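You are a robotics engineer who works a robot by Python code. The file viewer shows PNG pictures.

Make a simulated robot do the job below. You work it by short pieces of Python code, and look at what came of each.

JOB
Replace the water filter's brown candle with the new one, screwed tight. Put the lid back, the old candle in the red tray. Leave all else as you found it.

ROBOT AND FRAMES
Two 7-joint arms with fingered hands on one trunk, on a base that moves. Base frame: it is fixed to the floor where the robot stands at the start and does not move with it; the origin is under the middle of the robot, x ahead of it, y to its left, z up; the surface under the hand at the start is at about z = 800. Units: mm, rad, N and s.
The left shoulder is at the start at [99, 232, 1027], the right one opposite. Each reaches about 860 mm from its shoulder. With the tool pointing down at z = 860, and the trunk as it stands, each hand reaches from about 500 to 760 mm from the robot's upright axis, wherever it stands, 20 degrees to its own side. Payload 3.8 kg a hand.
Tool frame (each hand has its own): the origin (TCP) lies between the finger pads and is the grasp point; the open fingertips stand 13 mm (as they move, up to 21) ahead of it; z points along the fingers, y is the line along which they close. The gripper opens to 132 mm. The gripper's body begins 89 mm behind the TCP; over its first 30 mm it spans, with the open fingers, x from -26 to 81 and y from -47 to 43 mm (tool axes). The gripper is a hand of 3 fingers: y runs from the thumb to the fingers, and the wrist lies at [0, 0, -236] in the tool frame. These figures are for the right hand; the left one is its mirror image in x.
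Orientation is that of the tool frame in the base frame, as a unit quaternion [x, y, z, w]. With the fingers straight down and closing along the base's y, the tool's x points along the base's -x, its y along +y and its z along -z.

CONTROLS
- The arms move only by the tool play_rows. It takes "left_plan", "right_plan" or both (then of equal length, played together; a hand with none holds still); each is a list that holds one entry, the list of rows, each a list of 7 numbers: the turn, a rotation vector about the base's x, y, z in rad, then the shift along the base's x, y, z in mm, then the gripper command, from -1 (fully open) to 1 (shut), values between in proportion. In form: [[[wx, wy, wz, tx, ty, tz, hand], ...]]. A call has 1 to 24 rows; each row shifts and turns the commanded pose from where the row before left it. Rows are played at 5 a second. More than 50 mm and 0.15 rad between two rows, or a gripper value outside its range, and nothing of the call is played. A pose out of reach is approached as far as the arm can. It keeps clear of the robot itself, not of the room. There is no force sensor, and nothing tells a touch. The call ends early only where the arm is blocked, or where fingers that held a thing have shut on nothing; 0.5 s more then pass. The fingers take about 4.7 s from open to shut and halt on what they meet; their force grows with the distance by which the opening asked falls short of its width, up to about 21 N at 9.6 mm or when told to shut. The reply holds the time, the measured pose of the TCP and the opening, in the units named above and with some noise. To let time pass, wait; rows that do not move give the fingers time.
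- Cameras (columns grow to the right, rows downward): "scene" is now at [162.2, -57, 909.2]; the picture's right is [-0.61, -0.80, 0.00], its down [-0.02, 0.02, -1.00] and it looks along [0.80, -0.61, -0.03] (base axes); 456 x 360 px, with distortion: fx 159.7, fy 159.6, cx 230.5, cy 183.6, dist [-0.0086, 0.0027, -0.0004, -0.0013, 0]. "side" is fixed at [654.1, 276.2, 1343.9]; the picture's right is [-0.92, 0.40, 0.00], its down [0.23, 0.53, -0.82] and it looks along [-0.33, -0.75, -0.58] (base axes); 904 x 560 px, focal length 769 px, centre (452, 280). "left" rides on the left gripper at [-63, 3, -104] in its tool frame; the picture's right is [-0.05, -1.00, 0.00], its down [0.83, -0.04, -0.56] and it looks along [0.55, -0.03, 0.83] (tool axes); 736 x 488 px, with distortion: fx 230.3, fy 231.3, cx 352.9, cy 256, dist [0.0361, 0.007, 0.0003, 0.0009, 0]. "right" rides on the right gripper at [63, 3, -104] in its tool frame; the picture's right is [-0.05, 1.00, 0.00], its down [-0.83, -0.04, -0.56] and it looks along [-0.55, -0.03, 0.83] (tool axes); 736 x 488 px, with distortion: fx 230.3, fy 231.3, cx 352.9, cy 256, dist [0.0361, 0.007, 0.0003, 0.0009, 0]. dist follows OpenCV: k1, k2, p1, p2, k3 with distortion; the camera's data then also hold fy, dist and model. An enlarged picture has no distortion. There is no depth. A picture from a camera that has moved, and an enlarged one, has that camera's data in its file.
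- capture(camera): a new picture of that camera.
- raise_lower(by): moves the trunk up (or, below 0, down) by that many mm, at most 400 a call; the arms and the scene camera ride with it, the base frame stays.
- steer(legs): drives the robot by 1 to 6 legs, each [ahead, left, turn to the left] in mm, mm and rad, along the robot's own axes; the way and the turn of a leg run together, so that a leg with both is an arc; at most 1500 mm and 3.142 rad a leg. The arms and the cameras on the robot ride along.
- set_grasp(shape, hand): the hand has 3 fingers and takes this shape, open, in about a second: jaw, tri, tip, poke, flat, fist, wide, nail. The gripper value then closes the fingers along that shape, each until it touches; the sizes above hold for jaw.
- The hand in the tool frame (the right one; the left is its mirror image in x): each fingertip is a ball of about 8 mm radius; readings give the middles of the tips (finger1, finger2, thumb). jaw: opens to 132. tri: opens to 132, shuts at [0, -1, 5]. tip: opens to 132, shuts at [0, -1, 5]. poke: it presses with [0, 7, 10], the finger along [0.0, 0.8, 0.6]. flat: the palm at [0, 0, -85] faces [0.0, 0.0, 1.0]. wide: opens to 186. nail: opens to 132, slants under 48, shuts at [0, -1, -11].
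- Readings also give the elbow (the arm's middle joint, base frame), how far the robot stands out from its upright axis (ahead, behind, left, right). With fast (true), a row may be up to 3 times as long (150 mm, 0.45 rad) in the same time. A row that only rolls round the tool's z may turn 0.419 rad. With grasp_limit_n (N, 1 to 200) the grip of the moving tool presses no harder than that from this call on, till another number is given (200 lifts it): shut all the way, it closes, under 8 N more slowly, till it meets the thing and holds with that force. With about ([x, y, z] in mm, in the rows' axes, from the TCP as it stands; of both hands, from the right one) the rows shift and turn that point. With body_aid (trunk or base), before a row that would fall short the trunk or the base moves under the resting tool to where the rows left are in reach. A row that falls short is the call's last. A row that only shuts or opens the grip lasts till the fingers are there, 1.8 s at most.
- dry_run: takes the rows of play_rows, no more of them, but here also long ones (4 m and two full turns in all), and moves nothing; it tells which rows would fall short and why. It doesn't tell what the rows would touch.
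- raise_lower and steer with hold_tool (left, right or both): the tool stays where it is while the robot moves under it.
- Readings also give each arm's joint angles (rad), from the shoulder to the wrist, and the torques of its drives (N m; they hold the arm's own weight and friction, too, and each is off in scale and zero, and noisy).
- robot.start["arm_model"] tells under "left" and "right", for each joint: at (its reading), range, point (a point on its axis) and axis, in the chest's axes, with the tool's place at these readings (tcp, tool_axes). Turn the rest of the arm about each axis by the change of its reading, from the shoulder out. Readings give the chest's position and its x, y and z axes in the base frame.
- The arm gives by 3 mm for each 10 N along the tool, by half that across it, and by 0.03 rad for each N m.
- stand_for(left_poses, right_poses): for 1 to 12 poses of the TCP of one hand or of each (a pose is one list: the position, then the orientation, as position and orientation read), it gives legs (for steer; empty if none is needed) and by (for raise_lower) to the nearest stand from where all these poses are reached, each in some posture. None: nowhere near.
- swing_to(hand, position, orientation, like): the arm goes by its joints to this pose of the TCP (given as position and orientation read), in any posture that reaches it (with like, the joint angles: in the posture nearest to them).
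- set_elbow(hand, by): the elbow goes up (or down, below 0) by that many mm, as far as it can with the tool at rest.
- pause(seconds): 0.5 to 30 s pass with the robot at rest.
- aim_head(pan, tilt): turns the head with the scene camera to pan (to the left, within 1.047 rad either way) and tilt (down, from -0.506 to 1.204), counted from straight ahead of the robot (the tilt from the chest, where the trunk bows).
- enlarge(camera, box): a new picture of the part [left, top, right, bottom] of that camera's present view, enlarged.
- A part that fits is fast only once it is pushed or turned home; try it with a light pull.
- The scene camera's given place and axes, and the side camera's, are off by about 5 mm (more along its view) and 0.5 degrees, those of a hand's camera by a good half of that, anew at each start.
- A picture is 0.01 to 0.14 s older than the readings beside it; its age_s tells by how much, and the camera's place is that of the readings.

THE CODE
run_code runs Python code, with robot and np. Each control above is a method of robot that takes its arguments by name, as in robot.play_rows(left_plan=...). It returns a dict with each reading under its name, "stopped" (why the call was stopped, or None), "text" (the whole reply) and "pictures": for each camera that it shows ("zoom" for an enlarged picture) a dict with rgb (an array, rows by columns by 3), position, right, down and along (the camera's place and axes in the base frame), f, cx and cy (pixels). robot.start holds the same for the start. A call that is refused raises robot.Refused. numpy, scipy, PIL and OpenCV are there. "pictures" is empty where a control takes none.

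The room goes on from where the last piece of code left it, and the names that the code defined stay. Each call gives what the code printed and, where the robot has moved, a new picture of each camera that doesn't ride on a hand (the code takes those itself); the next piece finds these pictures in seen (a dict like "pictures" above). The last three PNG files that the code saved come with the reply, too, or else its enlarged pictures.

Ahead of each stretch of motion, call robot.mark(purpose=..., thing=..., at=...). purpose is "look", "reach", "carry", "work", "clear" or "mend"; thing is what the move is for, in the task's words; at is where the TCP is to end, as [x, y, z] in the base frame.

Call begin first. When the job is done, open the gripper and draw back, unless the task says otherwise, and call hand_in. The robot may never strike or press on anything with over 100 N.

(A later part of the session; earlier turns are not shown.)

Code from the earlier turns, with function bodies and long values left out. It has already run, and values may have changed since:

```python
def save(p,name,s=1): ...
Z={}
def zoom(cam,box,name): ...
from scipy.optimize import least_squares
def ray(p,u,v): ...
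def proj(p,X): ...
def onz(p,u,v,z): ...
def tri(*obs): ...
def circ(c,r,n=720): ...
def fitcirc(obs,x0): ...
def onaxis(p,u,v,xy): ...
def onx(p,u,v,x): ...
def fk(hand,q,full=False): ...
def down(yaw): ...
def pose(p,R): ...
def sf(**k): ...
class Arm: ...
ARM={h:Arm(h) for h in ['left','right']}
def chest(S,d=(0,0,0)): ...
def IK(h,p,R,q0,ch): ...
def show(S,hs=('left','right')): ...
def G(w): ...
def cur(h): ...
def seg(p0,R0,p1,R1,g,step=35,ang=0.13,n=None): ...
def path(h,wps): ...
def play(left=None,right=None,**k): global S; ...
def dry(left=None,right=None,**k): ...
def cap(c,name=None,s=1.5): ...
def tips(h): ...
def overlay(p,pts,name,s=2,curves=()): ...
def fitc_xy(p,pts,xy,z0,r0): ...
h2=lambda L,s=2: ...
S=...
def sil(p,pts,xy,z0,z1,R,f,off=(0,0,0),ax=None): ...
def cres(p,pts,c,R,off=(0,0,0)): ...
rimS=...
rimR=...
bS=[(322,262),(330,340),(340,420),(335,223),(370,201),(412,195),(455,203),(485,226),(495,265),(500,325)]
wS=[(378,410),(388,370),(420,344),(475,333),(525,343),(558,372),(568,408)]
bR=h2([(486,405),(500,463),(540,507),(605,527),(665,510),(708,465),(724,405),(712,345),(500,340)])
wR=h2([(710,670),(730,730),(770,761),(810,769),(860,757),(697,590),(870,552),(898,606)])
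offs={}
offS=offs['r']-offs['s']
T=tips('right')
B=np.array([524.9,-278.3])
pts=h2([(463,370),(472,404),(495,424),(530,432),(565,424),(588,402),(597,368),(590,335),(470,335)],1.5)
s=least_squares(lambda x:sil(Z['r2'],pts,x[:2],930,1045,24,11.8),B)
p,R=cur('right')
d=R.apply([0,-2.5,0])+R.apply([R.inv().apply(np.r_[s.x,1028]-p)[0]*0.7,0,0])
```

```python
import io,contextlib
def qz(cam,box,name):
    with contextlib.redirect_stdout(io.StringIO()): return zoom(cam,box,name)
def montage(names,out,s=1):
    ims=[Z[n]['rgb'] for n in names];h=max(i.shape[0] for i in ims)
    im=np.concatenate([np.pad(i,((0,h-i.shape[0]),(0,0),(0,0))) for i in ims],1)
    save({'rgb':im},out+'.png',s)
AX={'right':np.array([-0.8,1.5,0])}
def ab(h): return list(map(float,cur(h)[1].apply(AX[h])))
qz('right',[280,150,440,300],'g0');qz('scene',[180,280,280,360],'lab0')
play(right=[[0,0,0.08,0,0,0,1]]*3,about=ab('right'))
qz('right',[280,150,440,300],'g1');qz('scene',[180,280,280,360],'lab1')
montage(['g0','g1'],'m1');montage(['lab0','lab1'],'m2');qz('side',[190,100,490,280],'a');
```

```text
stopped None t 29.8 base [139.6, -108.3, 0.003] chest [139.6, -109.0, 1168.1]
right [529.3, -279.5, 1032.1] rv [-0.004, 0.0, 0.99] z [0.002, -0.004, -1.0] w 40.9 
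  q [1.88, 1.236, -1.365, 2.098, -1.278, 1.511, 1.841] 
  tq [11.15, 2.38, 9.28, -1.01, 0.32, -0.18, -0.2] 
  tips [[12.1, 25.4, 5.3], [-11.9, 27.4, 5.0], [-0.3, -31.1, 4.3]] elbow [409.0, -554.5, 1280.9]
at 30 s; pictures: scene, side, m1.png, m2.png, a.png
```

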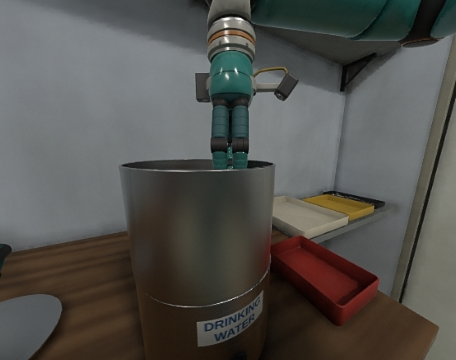

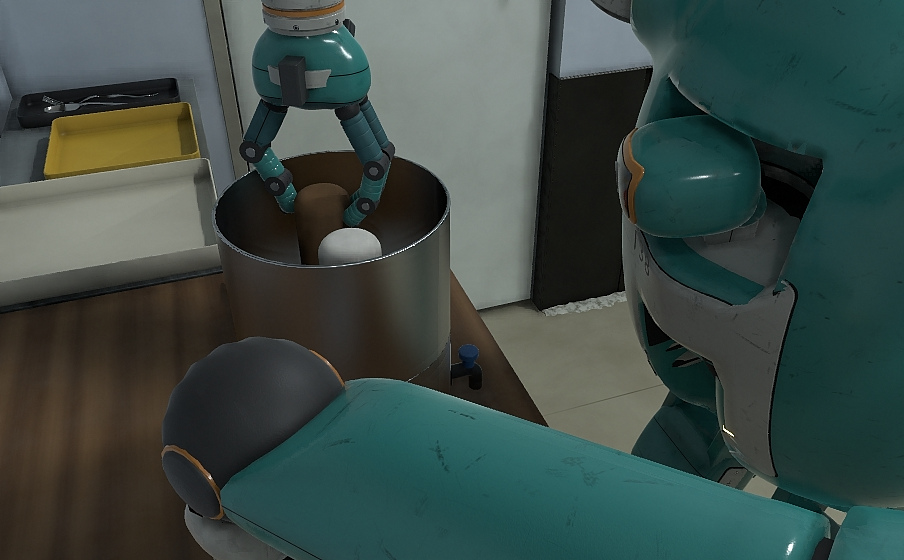

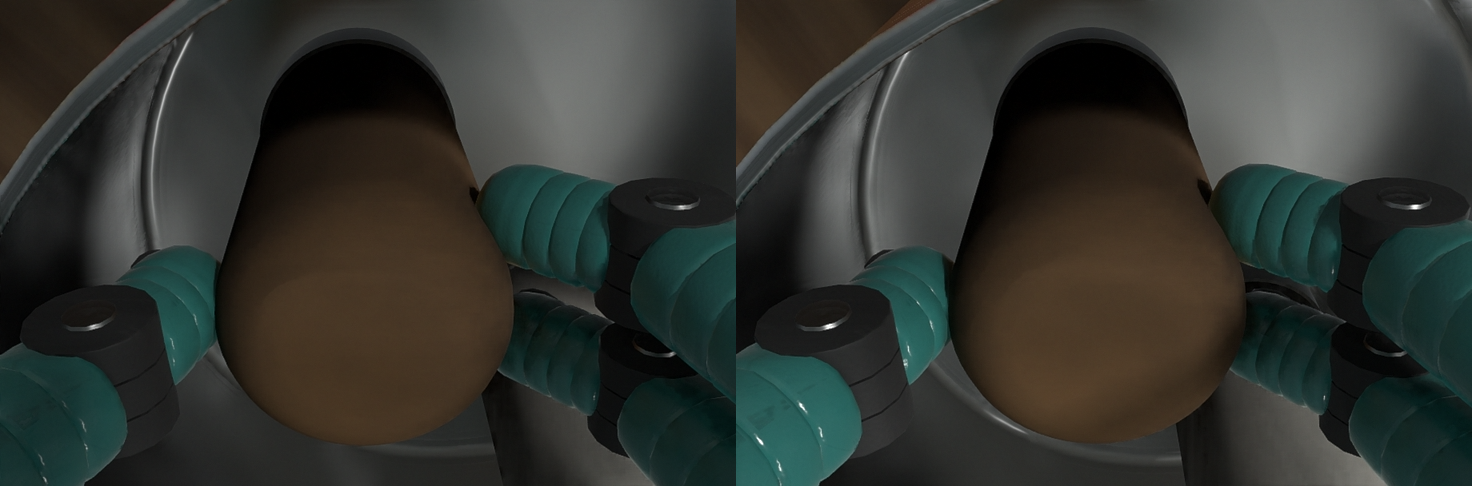

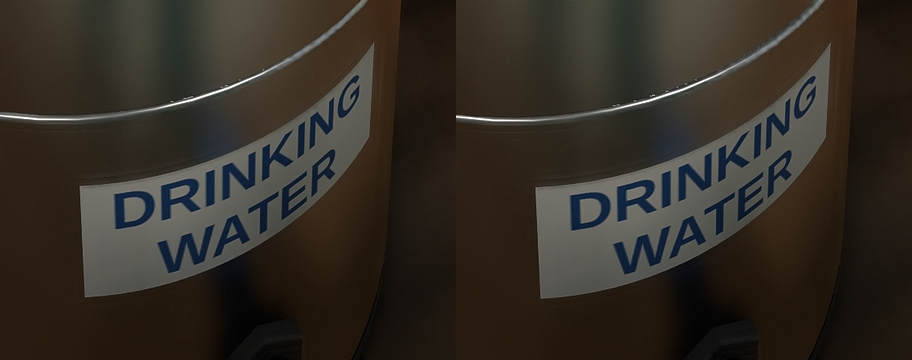

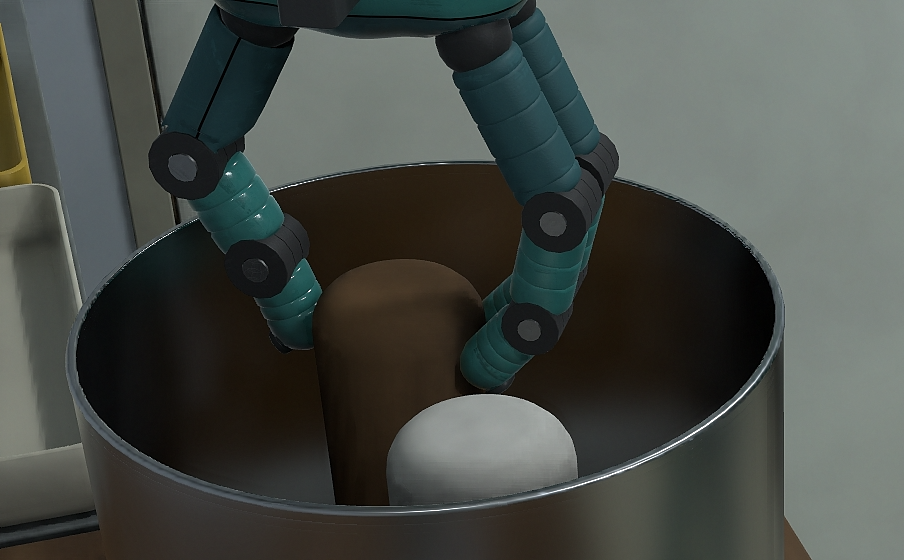

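```python
play(right=[[0,0,0.17,0,0,0.1,1]]*0+[[0,0,0.14,0,0,0.1,1]]*6,about=ab('right'))
qz('right',[280,150,440,300],'g2');qz('side',[270,165,390,240],'top1')
cap('right','r4');montage(['top0','top1'],'m2',0.8);qz('side',[190,100,490,280],'a');
```

```text
stopped None t 31.5 base [139.6, -108.3, 0.003] chest [139.7, -109.4, 1167.9]
right [528.9, -280.7, 1033.0] rv [-0.005, 0.002, 1.833] z [0.002, -0.004, -1.0] w 40.1 
  q [1.834, 1.227, -1.304, 2.094, -1.29, 1.548, 1.009] 
  tq [10.87, 1.77, 9.63, -0.83, 0.48, -0.65, -0.06] 
  tips [[12.1, 25.4, 5.3], [-11.9, 27.4, 5.0], [-0.3, -31.1, 4.3]] elbow [414.1, -551.6, 1266.1]
at 31 s; pictures: scene, side, r4.png, m2.png, a.png
```

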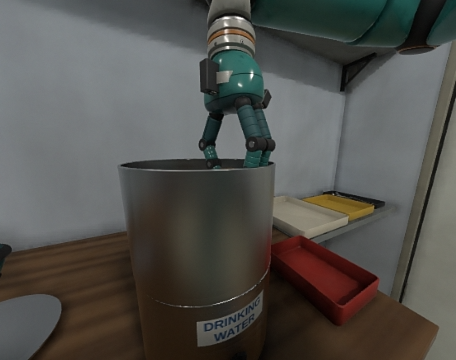

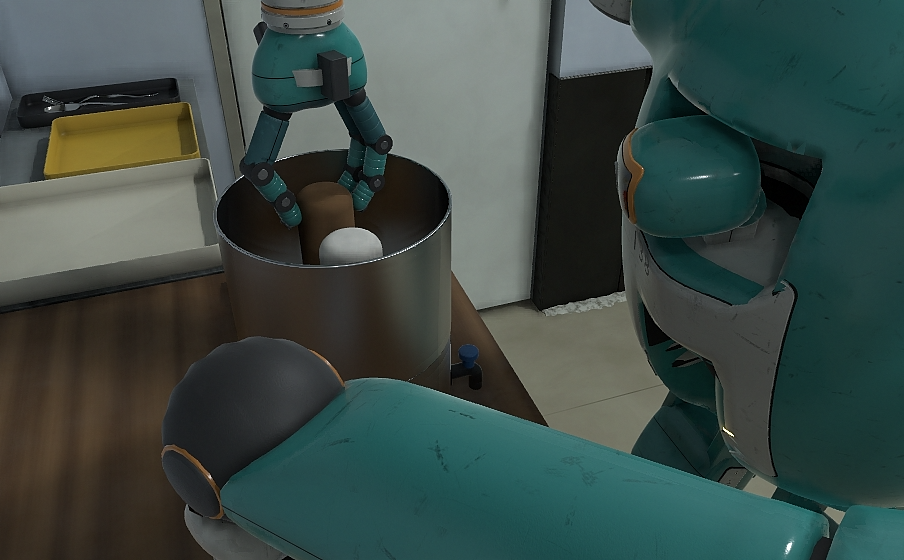

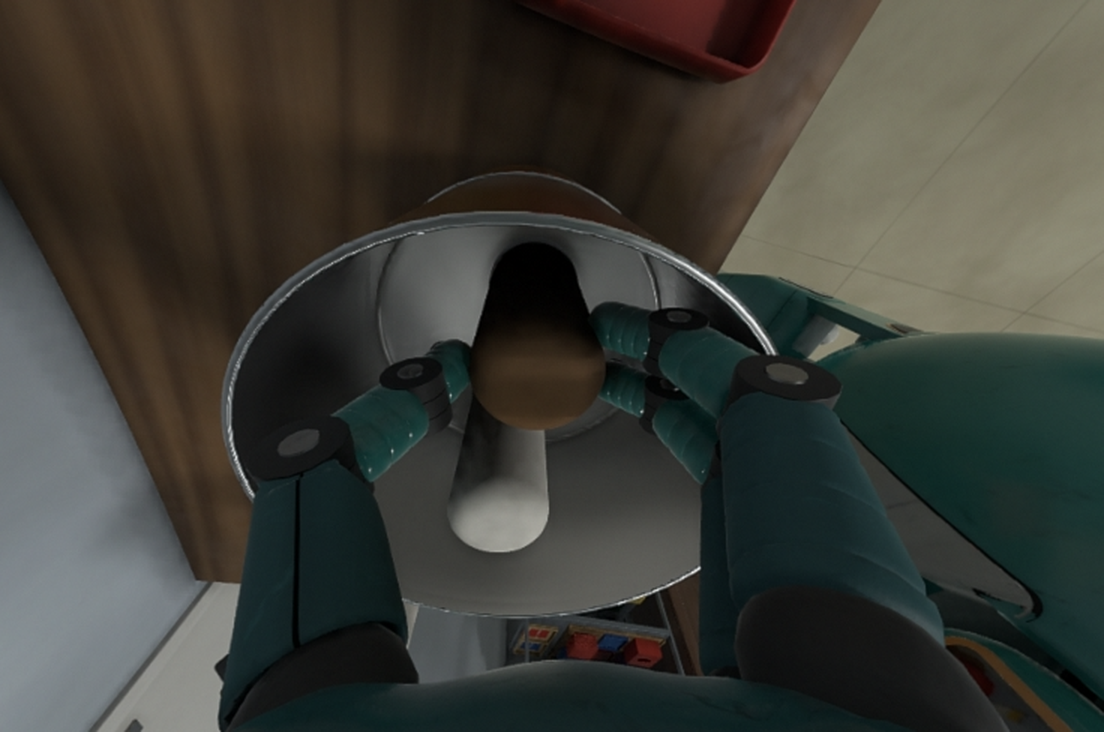

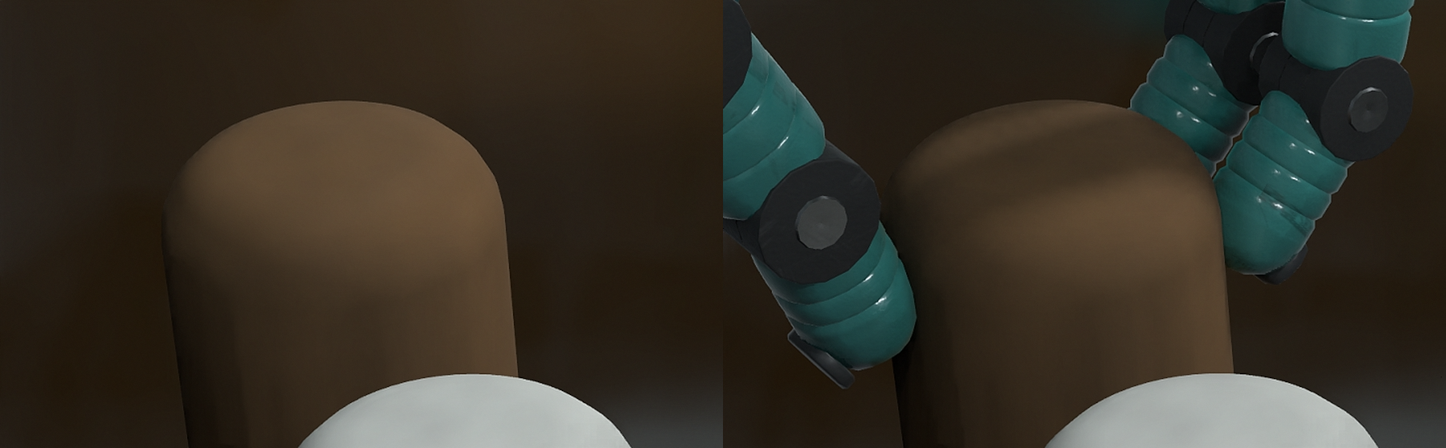

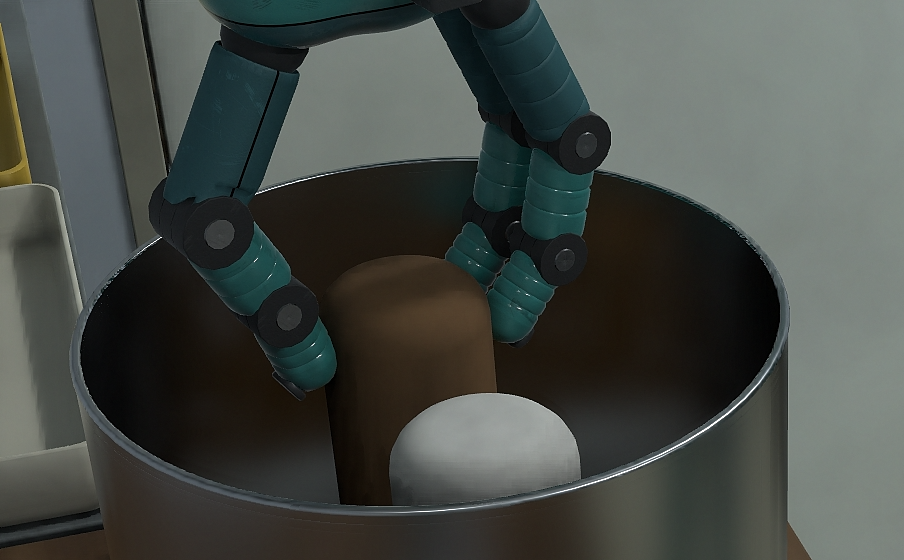

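```python
def roll(h,a,g,n=3):
    z=-cur(h)[1].as_matrix()[:,2]
    return [[*map(float,z*a/n),0,0,0,g] for _ in range(n)]
play(right=[[0,0,0,0,0,0,G(56)]]+roll('right',-1.09,G(56)))
p=qz('right',[280,150,440,300],'g3');qz('side',[270,165,390,240],'top2')
montage(['top0','top2'],'m2',0.8);qz('scene',[100,140,310,360],'body1');montage(['body0','body1'],'m1',1.5);save(p,'g3.png')
```

```text
stopped None t 33.5 base [139.6, -108.3, 0.003] chest [138.3, -107.3, 1168.6]
right [530.0, -278.9, 1033.8] rv [-0.01, -0.004, 0.747] z [0.007, -0.008, -1.0] w 55.3 
  q [1.904, 1.23, -1.395, 2.091, -1.272, 1.499, 2.082] 
  tq [9.64, 2.59, 7.46, -1.06, 0.04, 0.11, 0.06] 
  tips [[11.9, 36.4, 6.1], [-12.2, 35.5, 5.6], [-0.6, -37.1, 4.0]] elbow [410.7, -551.4, 1282.6]
at 34 s; pictures: scene, side, body1.png, m1.png, g3.png
```

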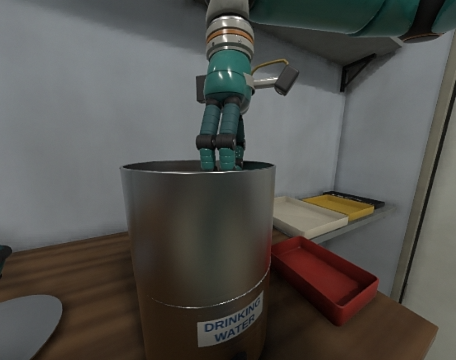

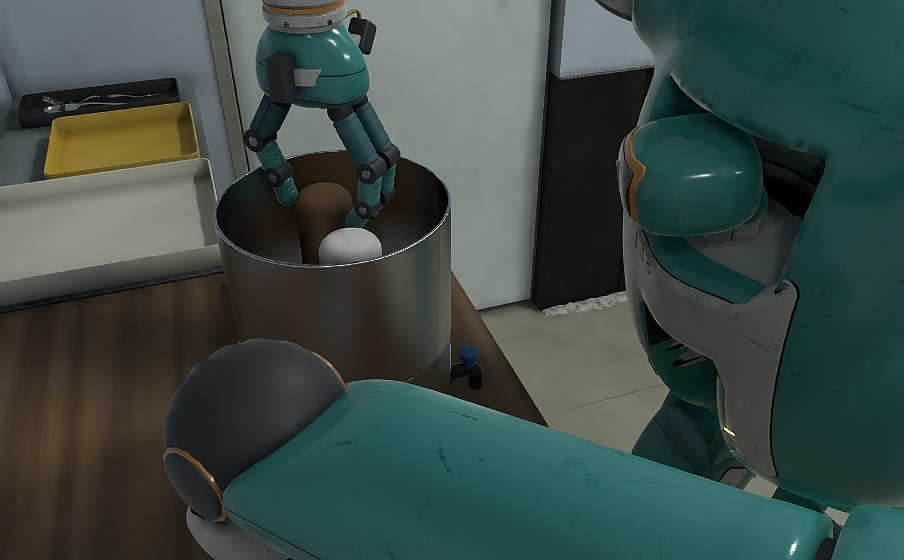

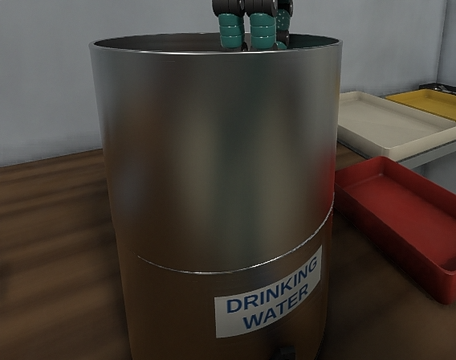

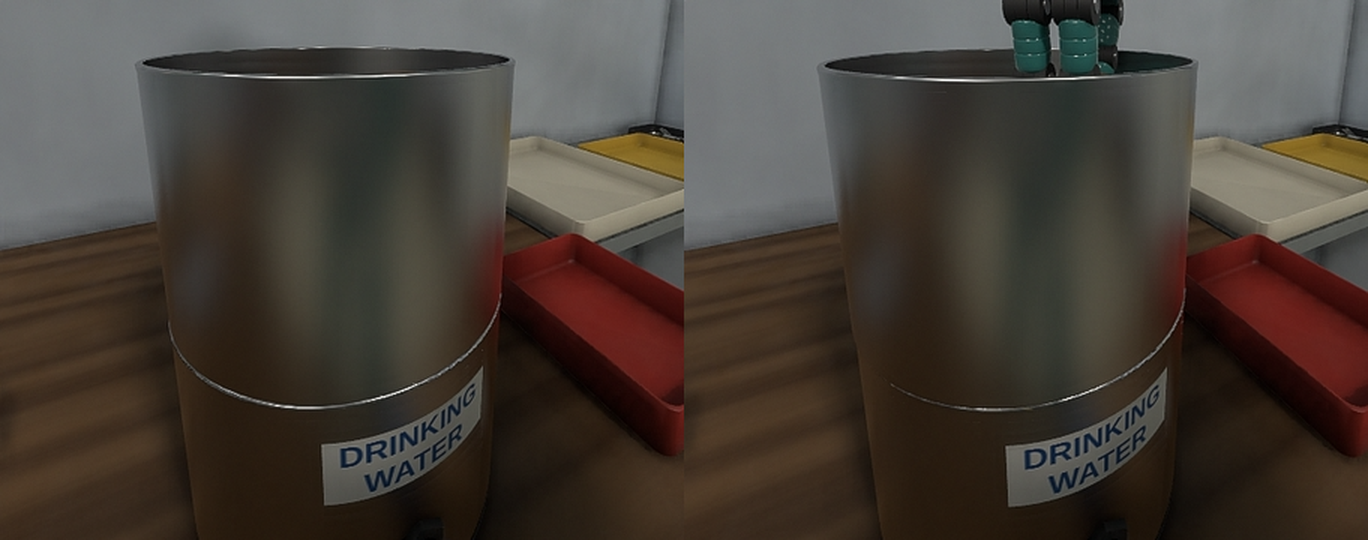

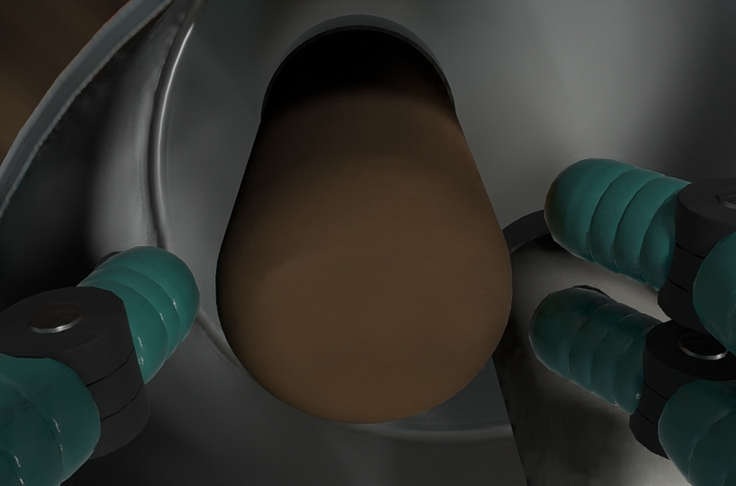

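```python
s=least_squares(lambda x:sil(Z['g3'],[(217,290),(232,357),(285,409),(360,424),(440,406),(495,355),(513,285),(500,222),(228,220)],x[:2],930,1045,24,11.8),B);print(s.x,np.abs(s.fun).max());B=s.x.copy()
def at(h,xy,z,yaw): return np.r_[xy,z]-down(yaw).apply(AX[h])
def stroke(h,xy,z0,z1,y0,y1,n=8,g0=G(56)):
    wps=[(at(h,xy,z0,y0),down(y0),g0,dict(n=1))]
    rows=path(h,wps)+[[0,0,0,0,0,0,1]]
    p,R=wps[0][:2]
    for t in np.linspace(0,1,n+1)[1:]:
        y=y0+(y1-y0)*t;p1=at(h,xy,z0+(z1-z0)*t,y)
        rows+=seg(p,R,p1,down(y),1,n=1);p,R=p1,down(y)
    return rows
play(right=stroke('right',B,1032.5,1033,0.74,1.86))
qz('side',[270,165,390,240],'top3');montage(['top2','top3'],'m2',0.8);qz('right',[280,150,440,300],'g4');qz('side',[190,100,490,280],'a');
```

```text
[ 526.45 -276.56] 0.7005094185966598
stopped None t 36.9 base [139.6, -108.4, 0.003] chest [137.8, -109.0, 1168.3]
right [528.1, -280.5, 1032.8] rv [-0.0, 0.009, 1.862] z [-0.005, -0.006, -1.0] w 40.2 
  q [1.826, 1.22, -1.299, 2.091, -1.288, 1.557, 0.983] 
  tq [10.13, 1.55, 9.53, -0.2, 0.67, -1.28, -0.1] 
  tips [[11.7, 22.7, 4.8], [-12.0, 23.4, 5.5], [0.1, -33.8, 3.8]] elbow [411.8, -554.4, 1271.0]
at 37 s; pictures: scene, side, m2.png, g4.png, a.png
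```

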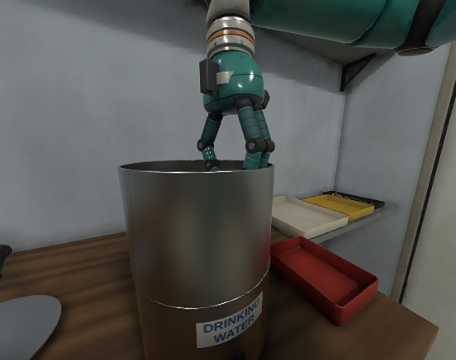

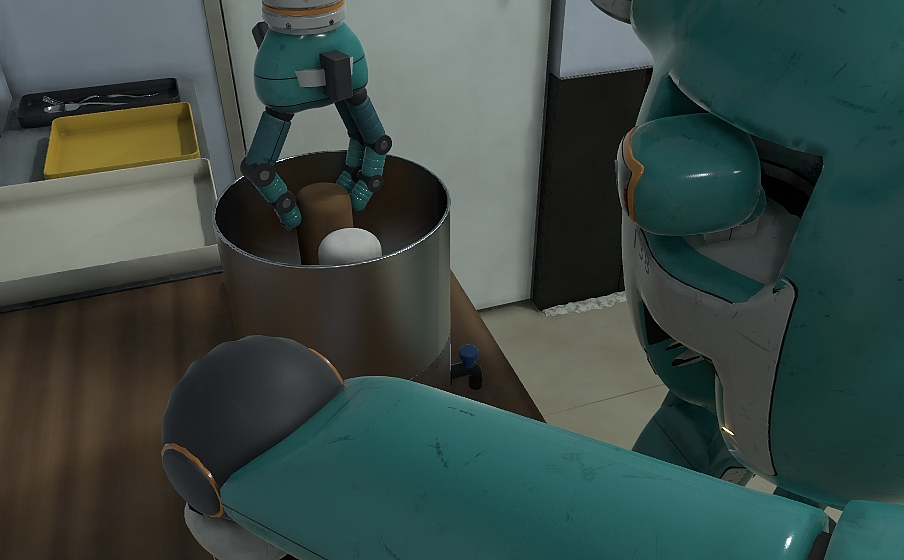

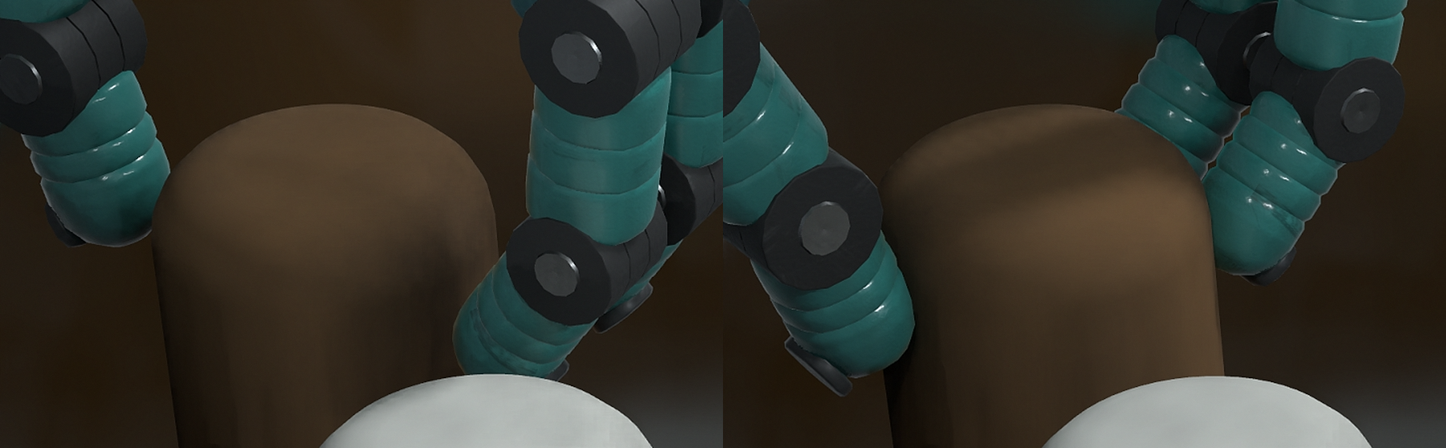

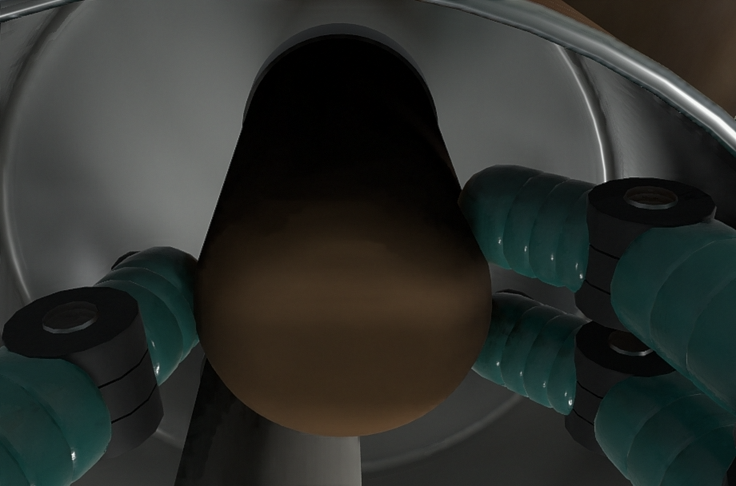

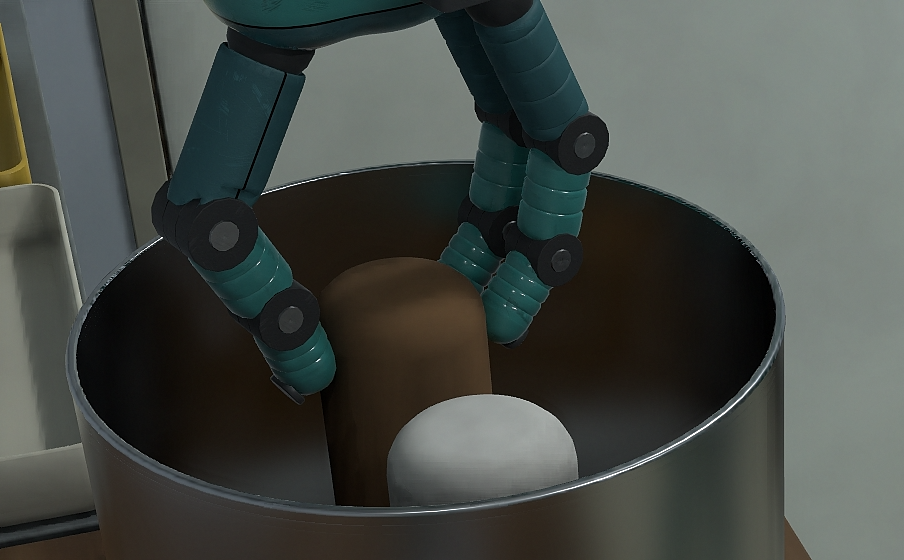

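```python
def wrench(h,tq,tq0,q=None):
    C,c=chest(S);P,R,pts,ax=ARM[h].fk(q if q is not None else S[h+'_joint angles'])
    J=np.r_[(np.cross(ax,P-pts)/1000).T,ax.T]
    sg=np.array([.5,.4,.4,.25,.06,.06,.03]);pr=np.array([20,20,20,.4,.4,.5])
    A=np.r_[J.T/sg[:,None],np.diag(1/pr)];b=np.r_[(np.array(tq)-tq0)/sg,np.zeros(6)]
    w=np.linalg.lstsq(A,b,rcond=None)[0]
    return np.r_[C@w[:3],C@w[3:]]
tqR0=np.array([9.4,3.0,7.4,-1.15,0.0,0.06,0.05])
for tq in [[9.14,3.35,7.63,-1.44,-0.03,-0.11,-0.01],[11.15,2.38,9.28,-1.01,0.32,-0.18,-0.2],[10.87,1.77,9.63,-0.83,0.48,-0.65,-0.06],S['right_joint torques']]:
    print(wrench('right',tq,tqR0))
r=robot.capture(camera='side');print(r.keys())
for i in range(5):
    r=robot.capture(camera='scene');print(r.get('right_position'),r.get('right_joint torques'),r.get('right_fingertips'),r.get('clock'))
```

```text
[ 0.79 -0.58  0.05  0.29  0.11  0.06]
[-0.73  2.    5.07 -0.13  0.06  0.25]
[-1.18  4.05  4.29 -0.12 -0.03  0.11]
[-2.42  4.95  1.82  0.31 -0.32  0.15]
dict_keys(['stopped', 'text', 'taken', 'pictures'])
None None None None
None None None None
None None None None
None None None None
None None None None
at 37 s; pictures: none, as the robot has not moved
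```

```python
def regrip(h,back,shift=(0,0,0),tilt=(0,0),rise=0.4,n=8,w=56,fwd=None):
    fwd=-back if fwd is None else fwd
    rows=[[0,0,0,0,0,0,G(w)]]
    if np.any(shift) or np.any(tilt):
        a=0.1*np.sign(back)
        rows+=[[tilt[0],tilt[1],float(a),*map(float,shift),G(w)]];back=back-a
    rows+=[[0,0,float(back/3),0,0,0,G(w)]]*3+[[0,0,0,0,0,0,1]]+[[0,0,float(fwd/n),0,0,rise/n,1]]*n
    return rows
play(right=regrip('right',-1.12,(1.5,-2.5,0),(-0.005,0.005)))
print(wrench('right',S['right_joint torques'],tqR0))
qz('side',[270,165,390,240],'top4');montage(['top3','top4'],'m2',0.8);qz('right',[280,150,440,300],'g5');qz('side',[190,100,490,280],'a');
```

```text
stopped None t 42.3 base [139.6, -108.3, 0.003] chest [139.5, -108.6, 1167.0]
right [530.1, -280.6, 1033.8] rv [0.005, 0.016, 1.856] z [-0.012, -0.009, -1.0] w 39.6 
  q [1.822, 1.22, -1.283, 2.08, -1.283, 1.571, 0.979] 
  tq [9.92, 2.25, 8.85, -1.06, 0.14, -0.38, -0.05] 
  tips [[12.1, 23.9, 4.5], [-12.2, 25.0, 4.6], [-0.1, -33.0, 3.9]] elbow [415.8, -552.5, 1263.6]
[-0.11  2.29  2.06 -0.07 -0.03  0.1 ]
at 42 s; pictures: scene, side, m2.png, g5.png, a.png
```

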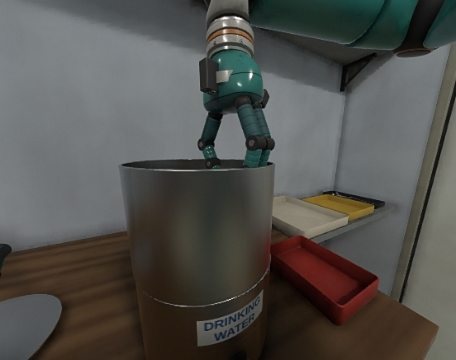

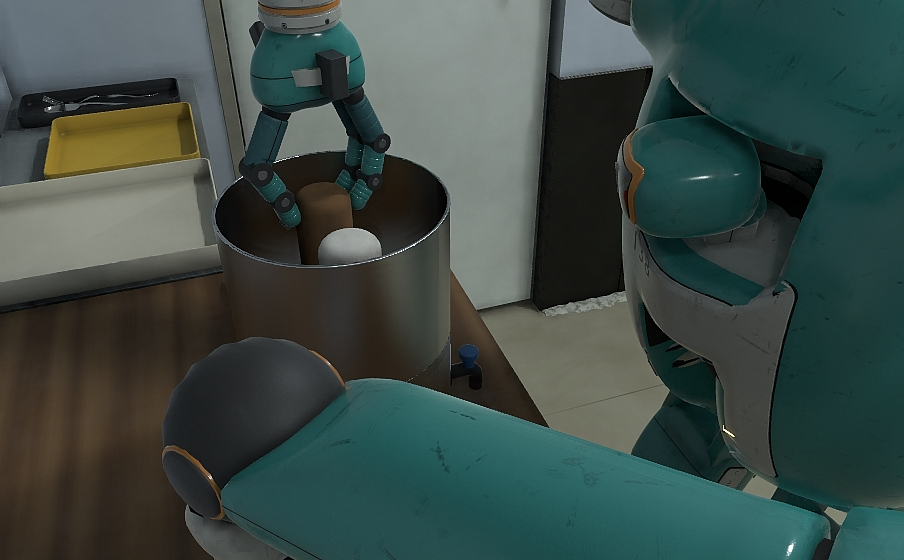

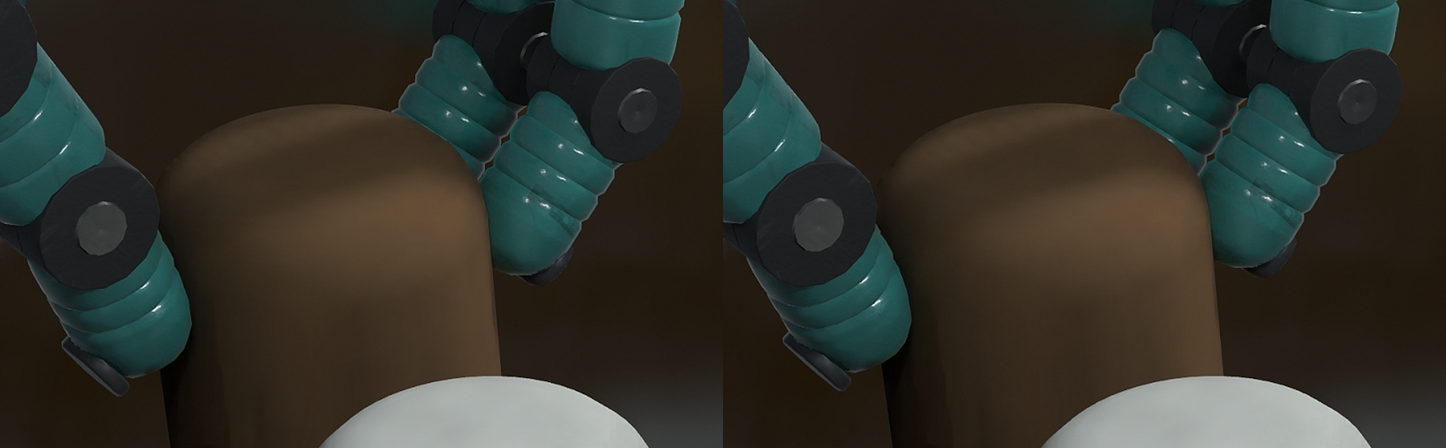

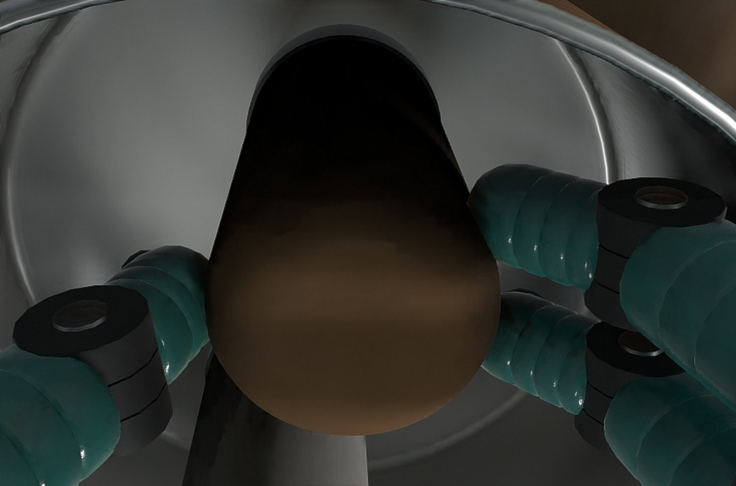

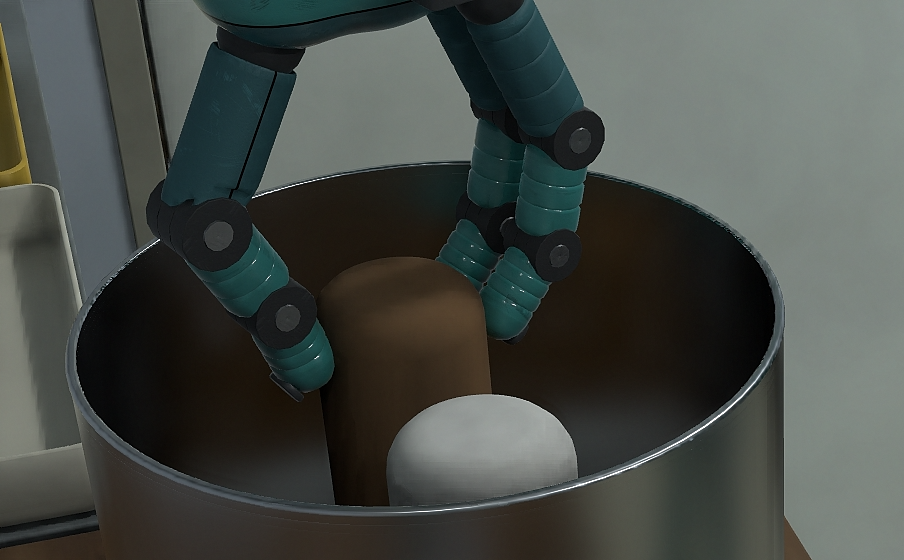

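```python
play(right=regrip('right',-1.12,(0,-1,-1),rise=1.0))
print(wrench('right',S['right_joint torques'],tqR0))
qz('side',[270,165,390,240],'top5');montage(['top4','top5'],'m2',0.8);qz('right',[280,150,440,300],'g6');
```

```text
stopped None t 47.7 base [139.6, -108.3, 0.003] chest [139.4, -108.9, 1167.4]
right [529.6, -281.8, 1034.1] rv [0.002, 0.016, 1.862] z [-0.01, -0.01, -1.0] w 41.4 
  q [1.822, 1.222, -1.29, 2.082, -1.286, 1.566, 0.97] 
  tq [9.5, 1.31, 8.59, 0.04, 0.8, -0.64, -0.07] 
  tips [[12.1, 23.9, 4.5], [-12.4, 25.5, 4.9], [0.1, -31.5, 3.9]] elbow [413.8, -554.4, 1268.8]
[-3.05  4.1   0.71 -0.05 -0.17  0.12]
at 48 s; pictures: scene, side, top5.png, m2.png, g6.png
```

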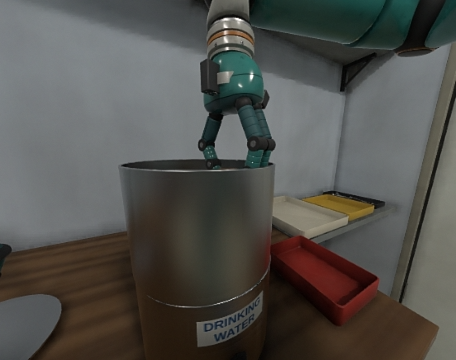

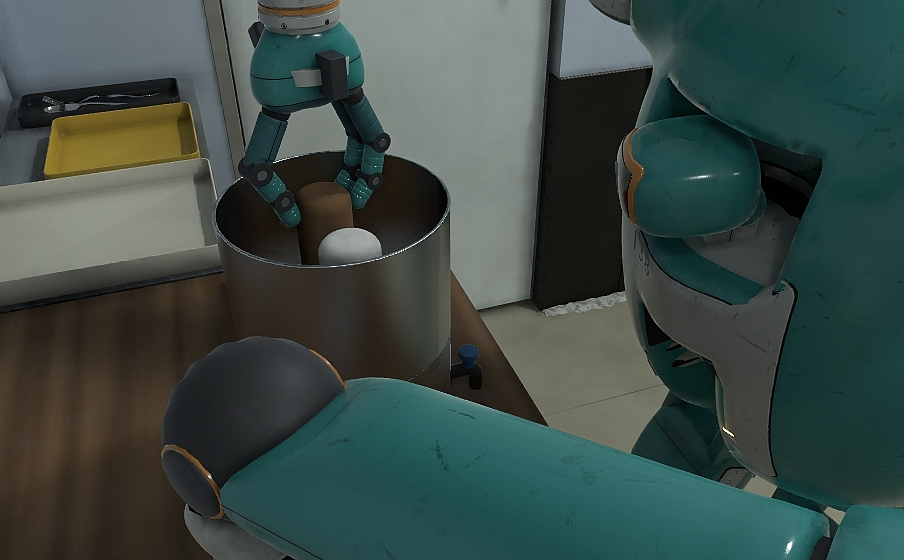

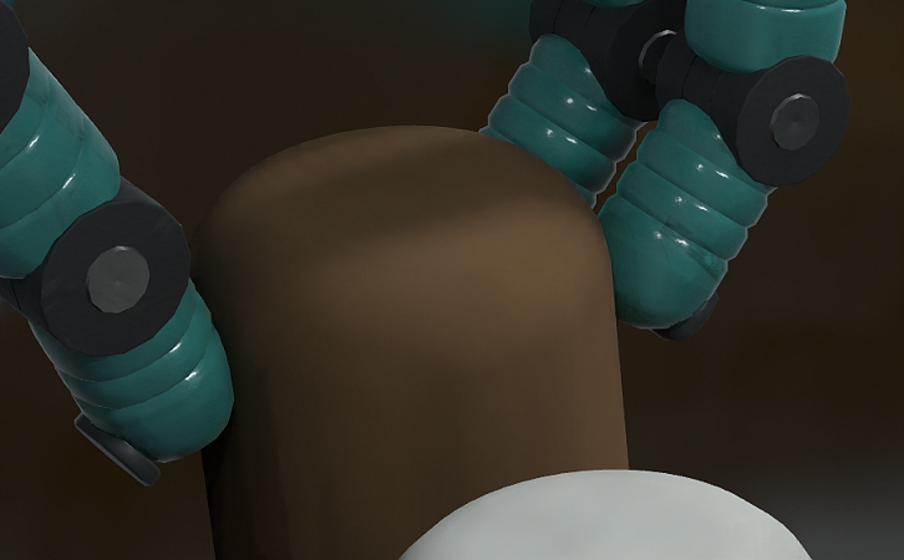

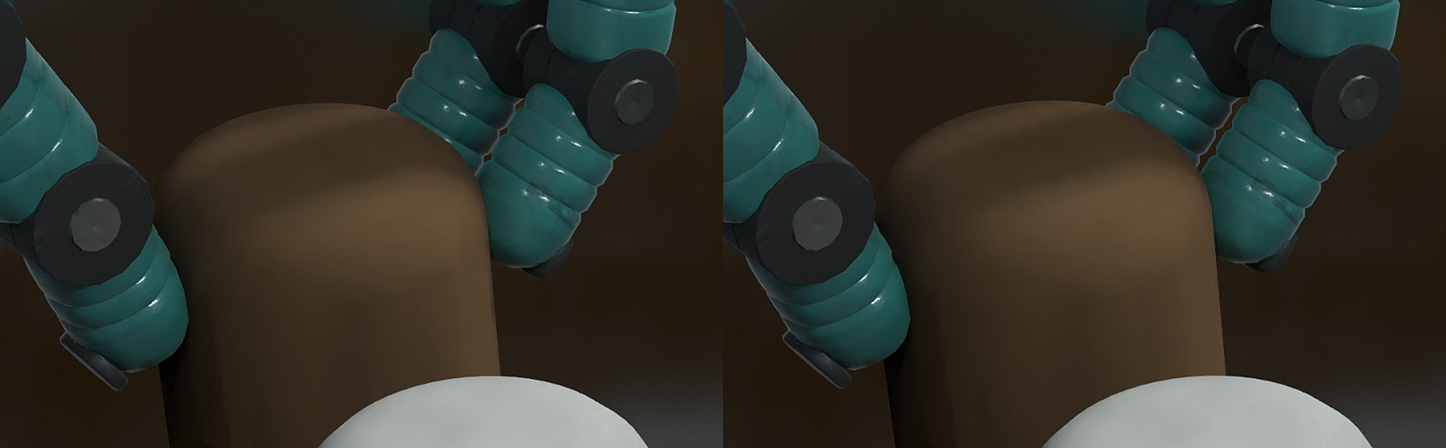

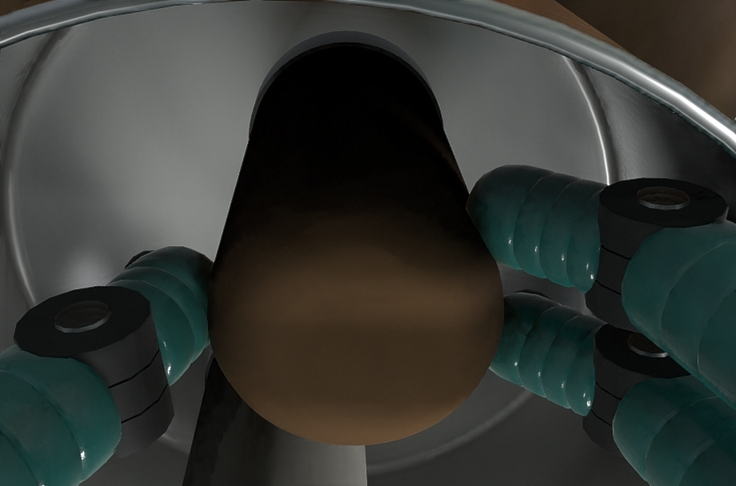

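```python
play(right=regrip('right',-1.12,(0.5,0,-1),rise=1.0)+[[0,0,0,0,0,2.5,1]])
print(wrench('right',S['right_joint torques'],tqR0))
qz('side',[270,165,390,240],'top6');qz('right',[280,150,440,300],'g7');montage(['top5','top6'],'m2',0.8);qz('scene',[100,140,310,360],'body1');
```

```text
stopped None t 53.1 base [139.6, -108.3, 0.003] chest [139.5, -108.6, 1167.2]
right [530.4, -280.9, 1033.7] rv [0.005, 0.012, 1.862] z [-0.009, -0.006, -1.0] w 40.1 
  q [1.815, 1.22, -1.276, 2.08, -1.286, 1.571, 0.972] 
  tq [10.89, 2.41, 9.24, -0.95, 0.56, -0.25, -0.02] 
  tips [[11.9, 25.3, 4.5], [-11.6, 27.5, 5.3], [0.1, -30.7, 3.9]] elbow [414.5, -553.2, 1262.3]
[-1.49  2.26  4.88 -0.06  0.08  0.07]
at 53 s; pictures: scene, side, g7.png, m2.png, body1.png
```

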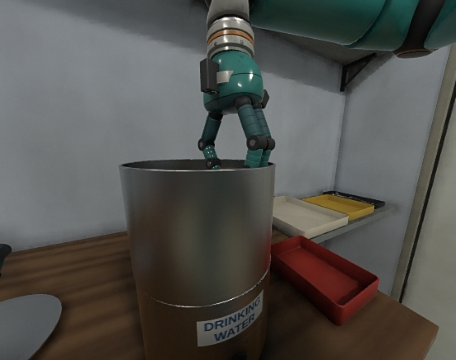

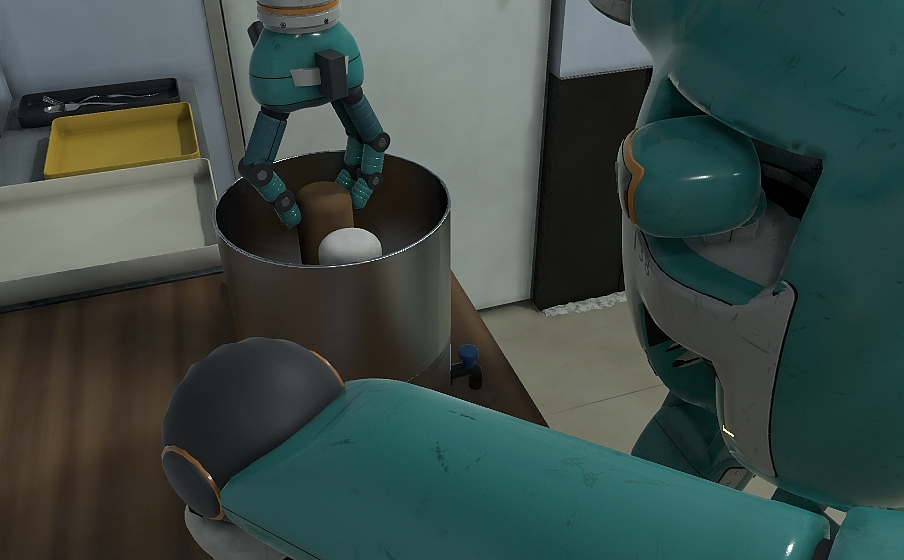

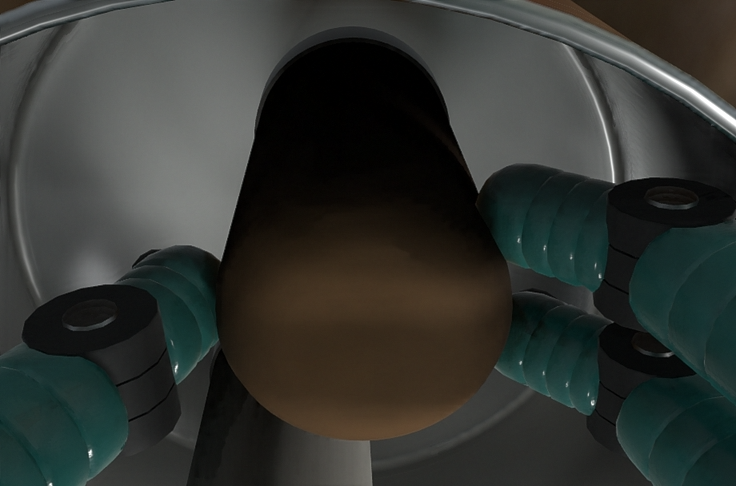

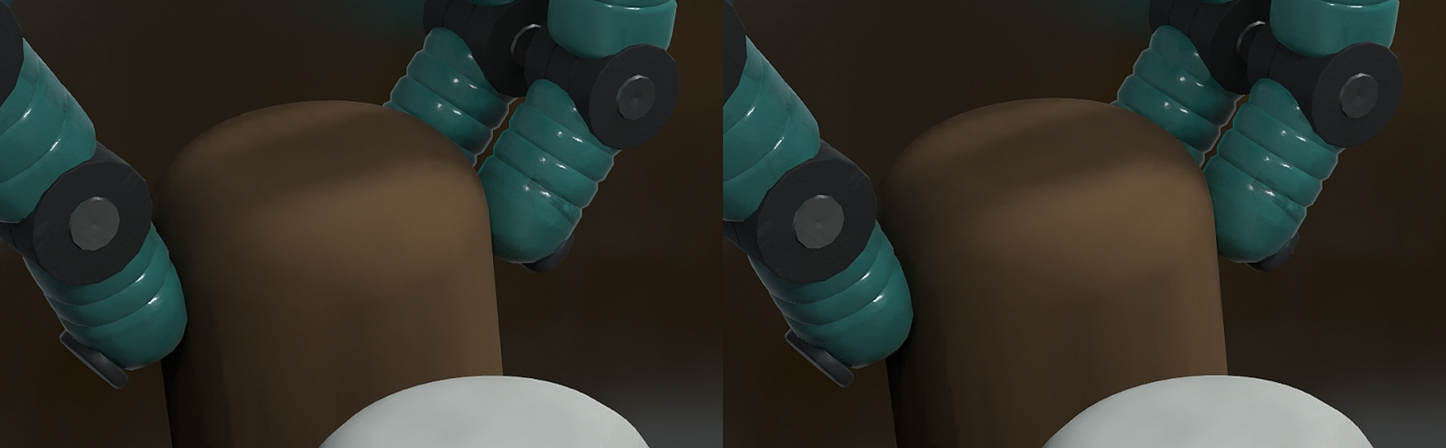

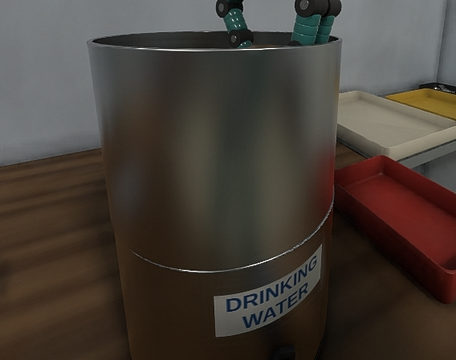

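```python
play(right=regrip('right',-1.12,(0,0,-3),rise=1.0)+[[0,0,0,0,0,2.5,1]])
print(wrench('right',S['right_joint torques'],tqR0))
qz('side',[270,165,390,240],'top7');qz('right',[280,150,440,300],'g7');montage(['top6','top7'],'m2',0.8);qz('scene',[100,140,310,360],'body1');
```

```text
stopped None t 58.6 base [139.6, -108.3, 0.003] chest [139.6, -108.6, 1167.3]
right [529.6, -279.5, 1034.3] rv [0.005, 0.012, 1.862] z [-0.009, -0.006, -1.0] w 40.2 
  q [1.813, 1.22, -1.274, 2.084, -1.286, 1.573, 0.977] 
  tq [11.17, 2.42, 9.62, -0.67, 0.48, -0.25, -0.04] 
  tips [[11.9, 25.3, 4.5], [-12.1, 25.7, 4.5], [0.3, -32.3, 3.9]] elbow [414.5, -553.2, 1262.3]
[-2.27  2.4   5.45 -0.11 -0.18  0.09]
at 59 s; pictures: scene, side, g7.png, m2.png, body1.png
```

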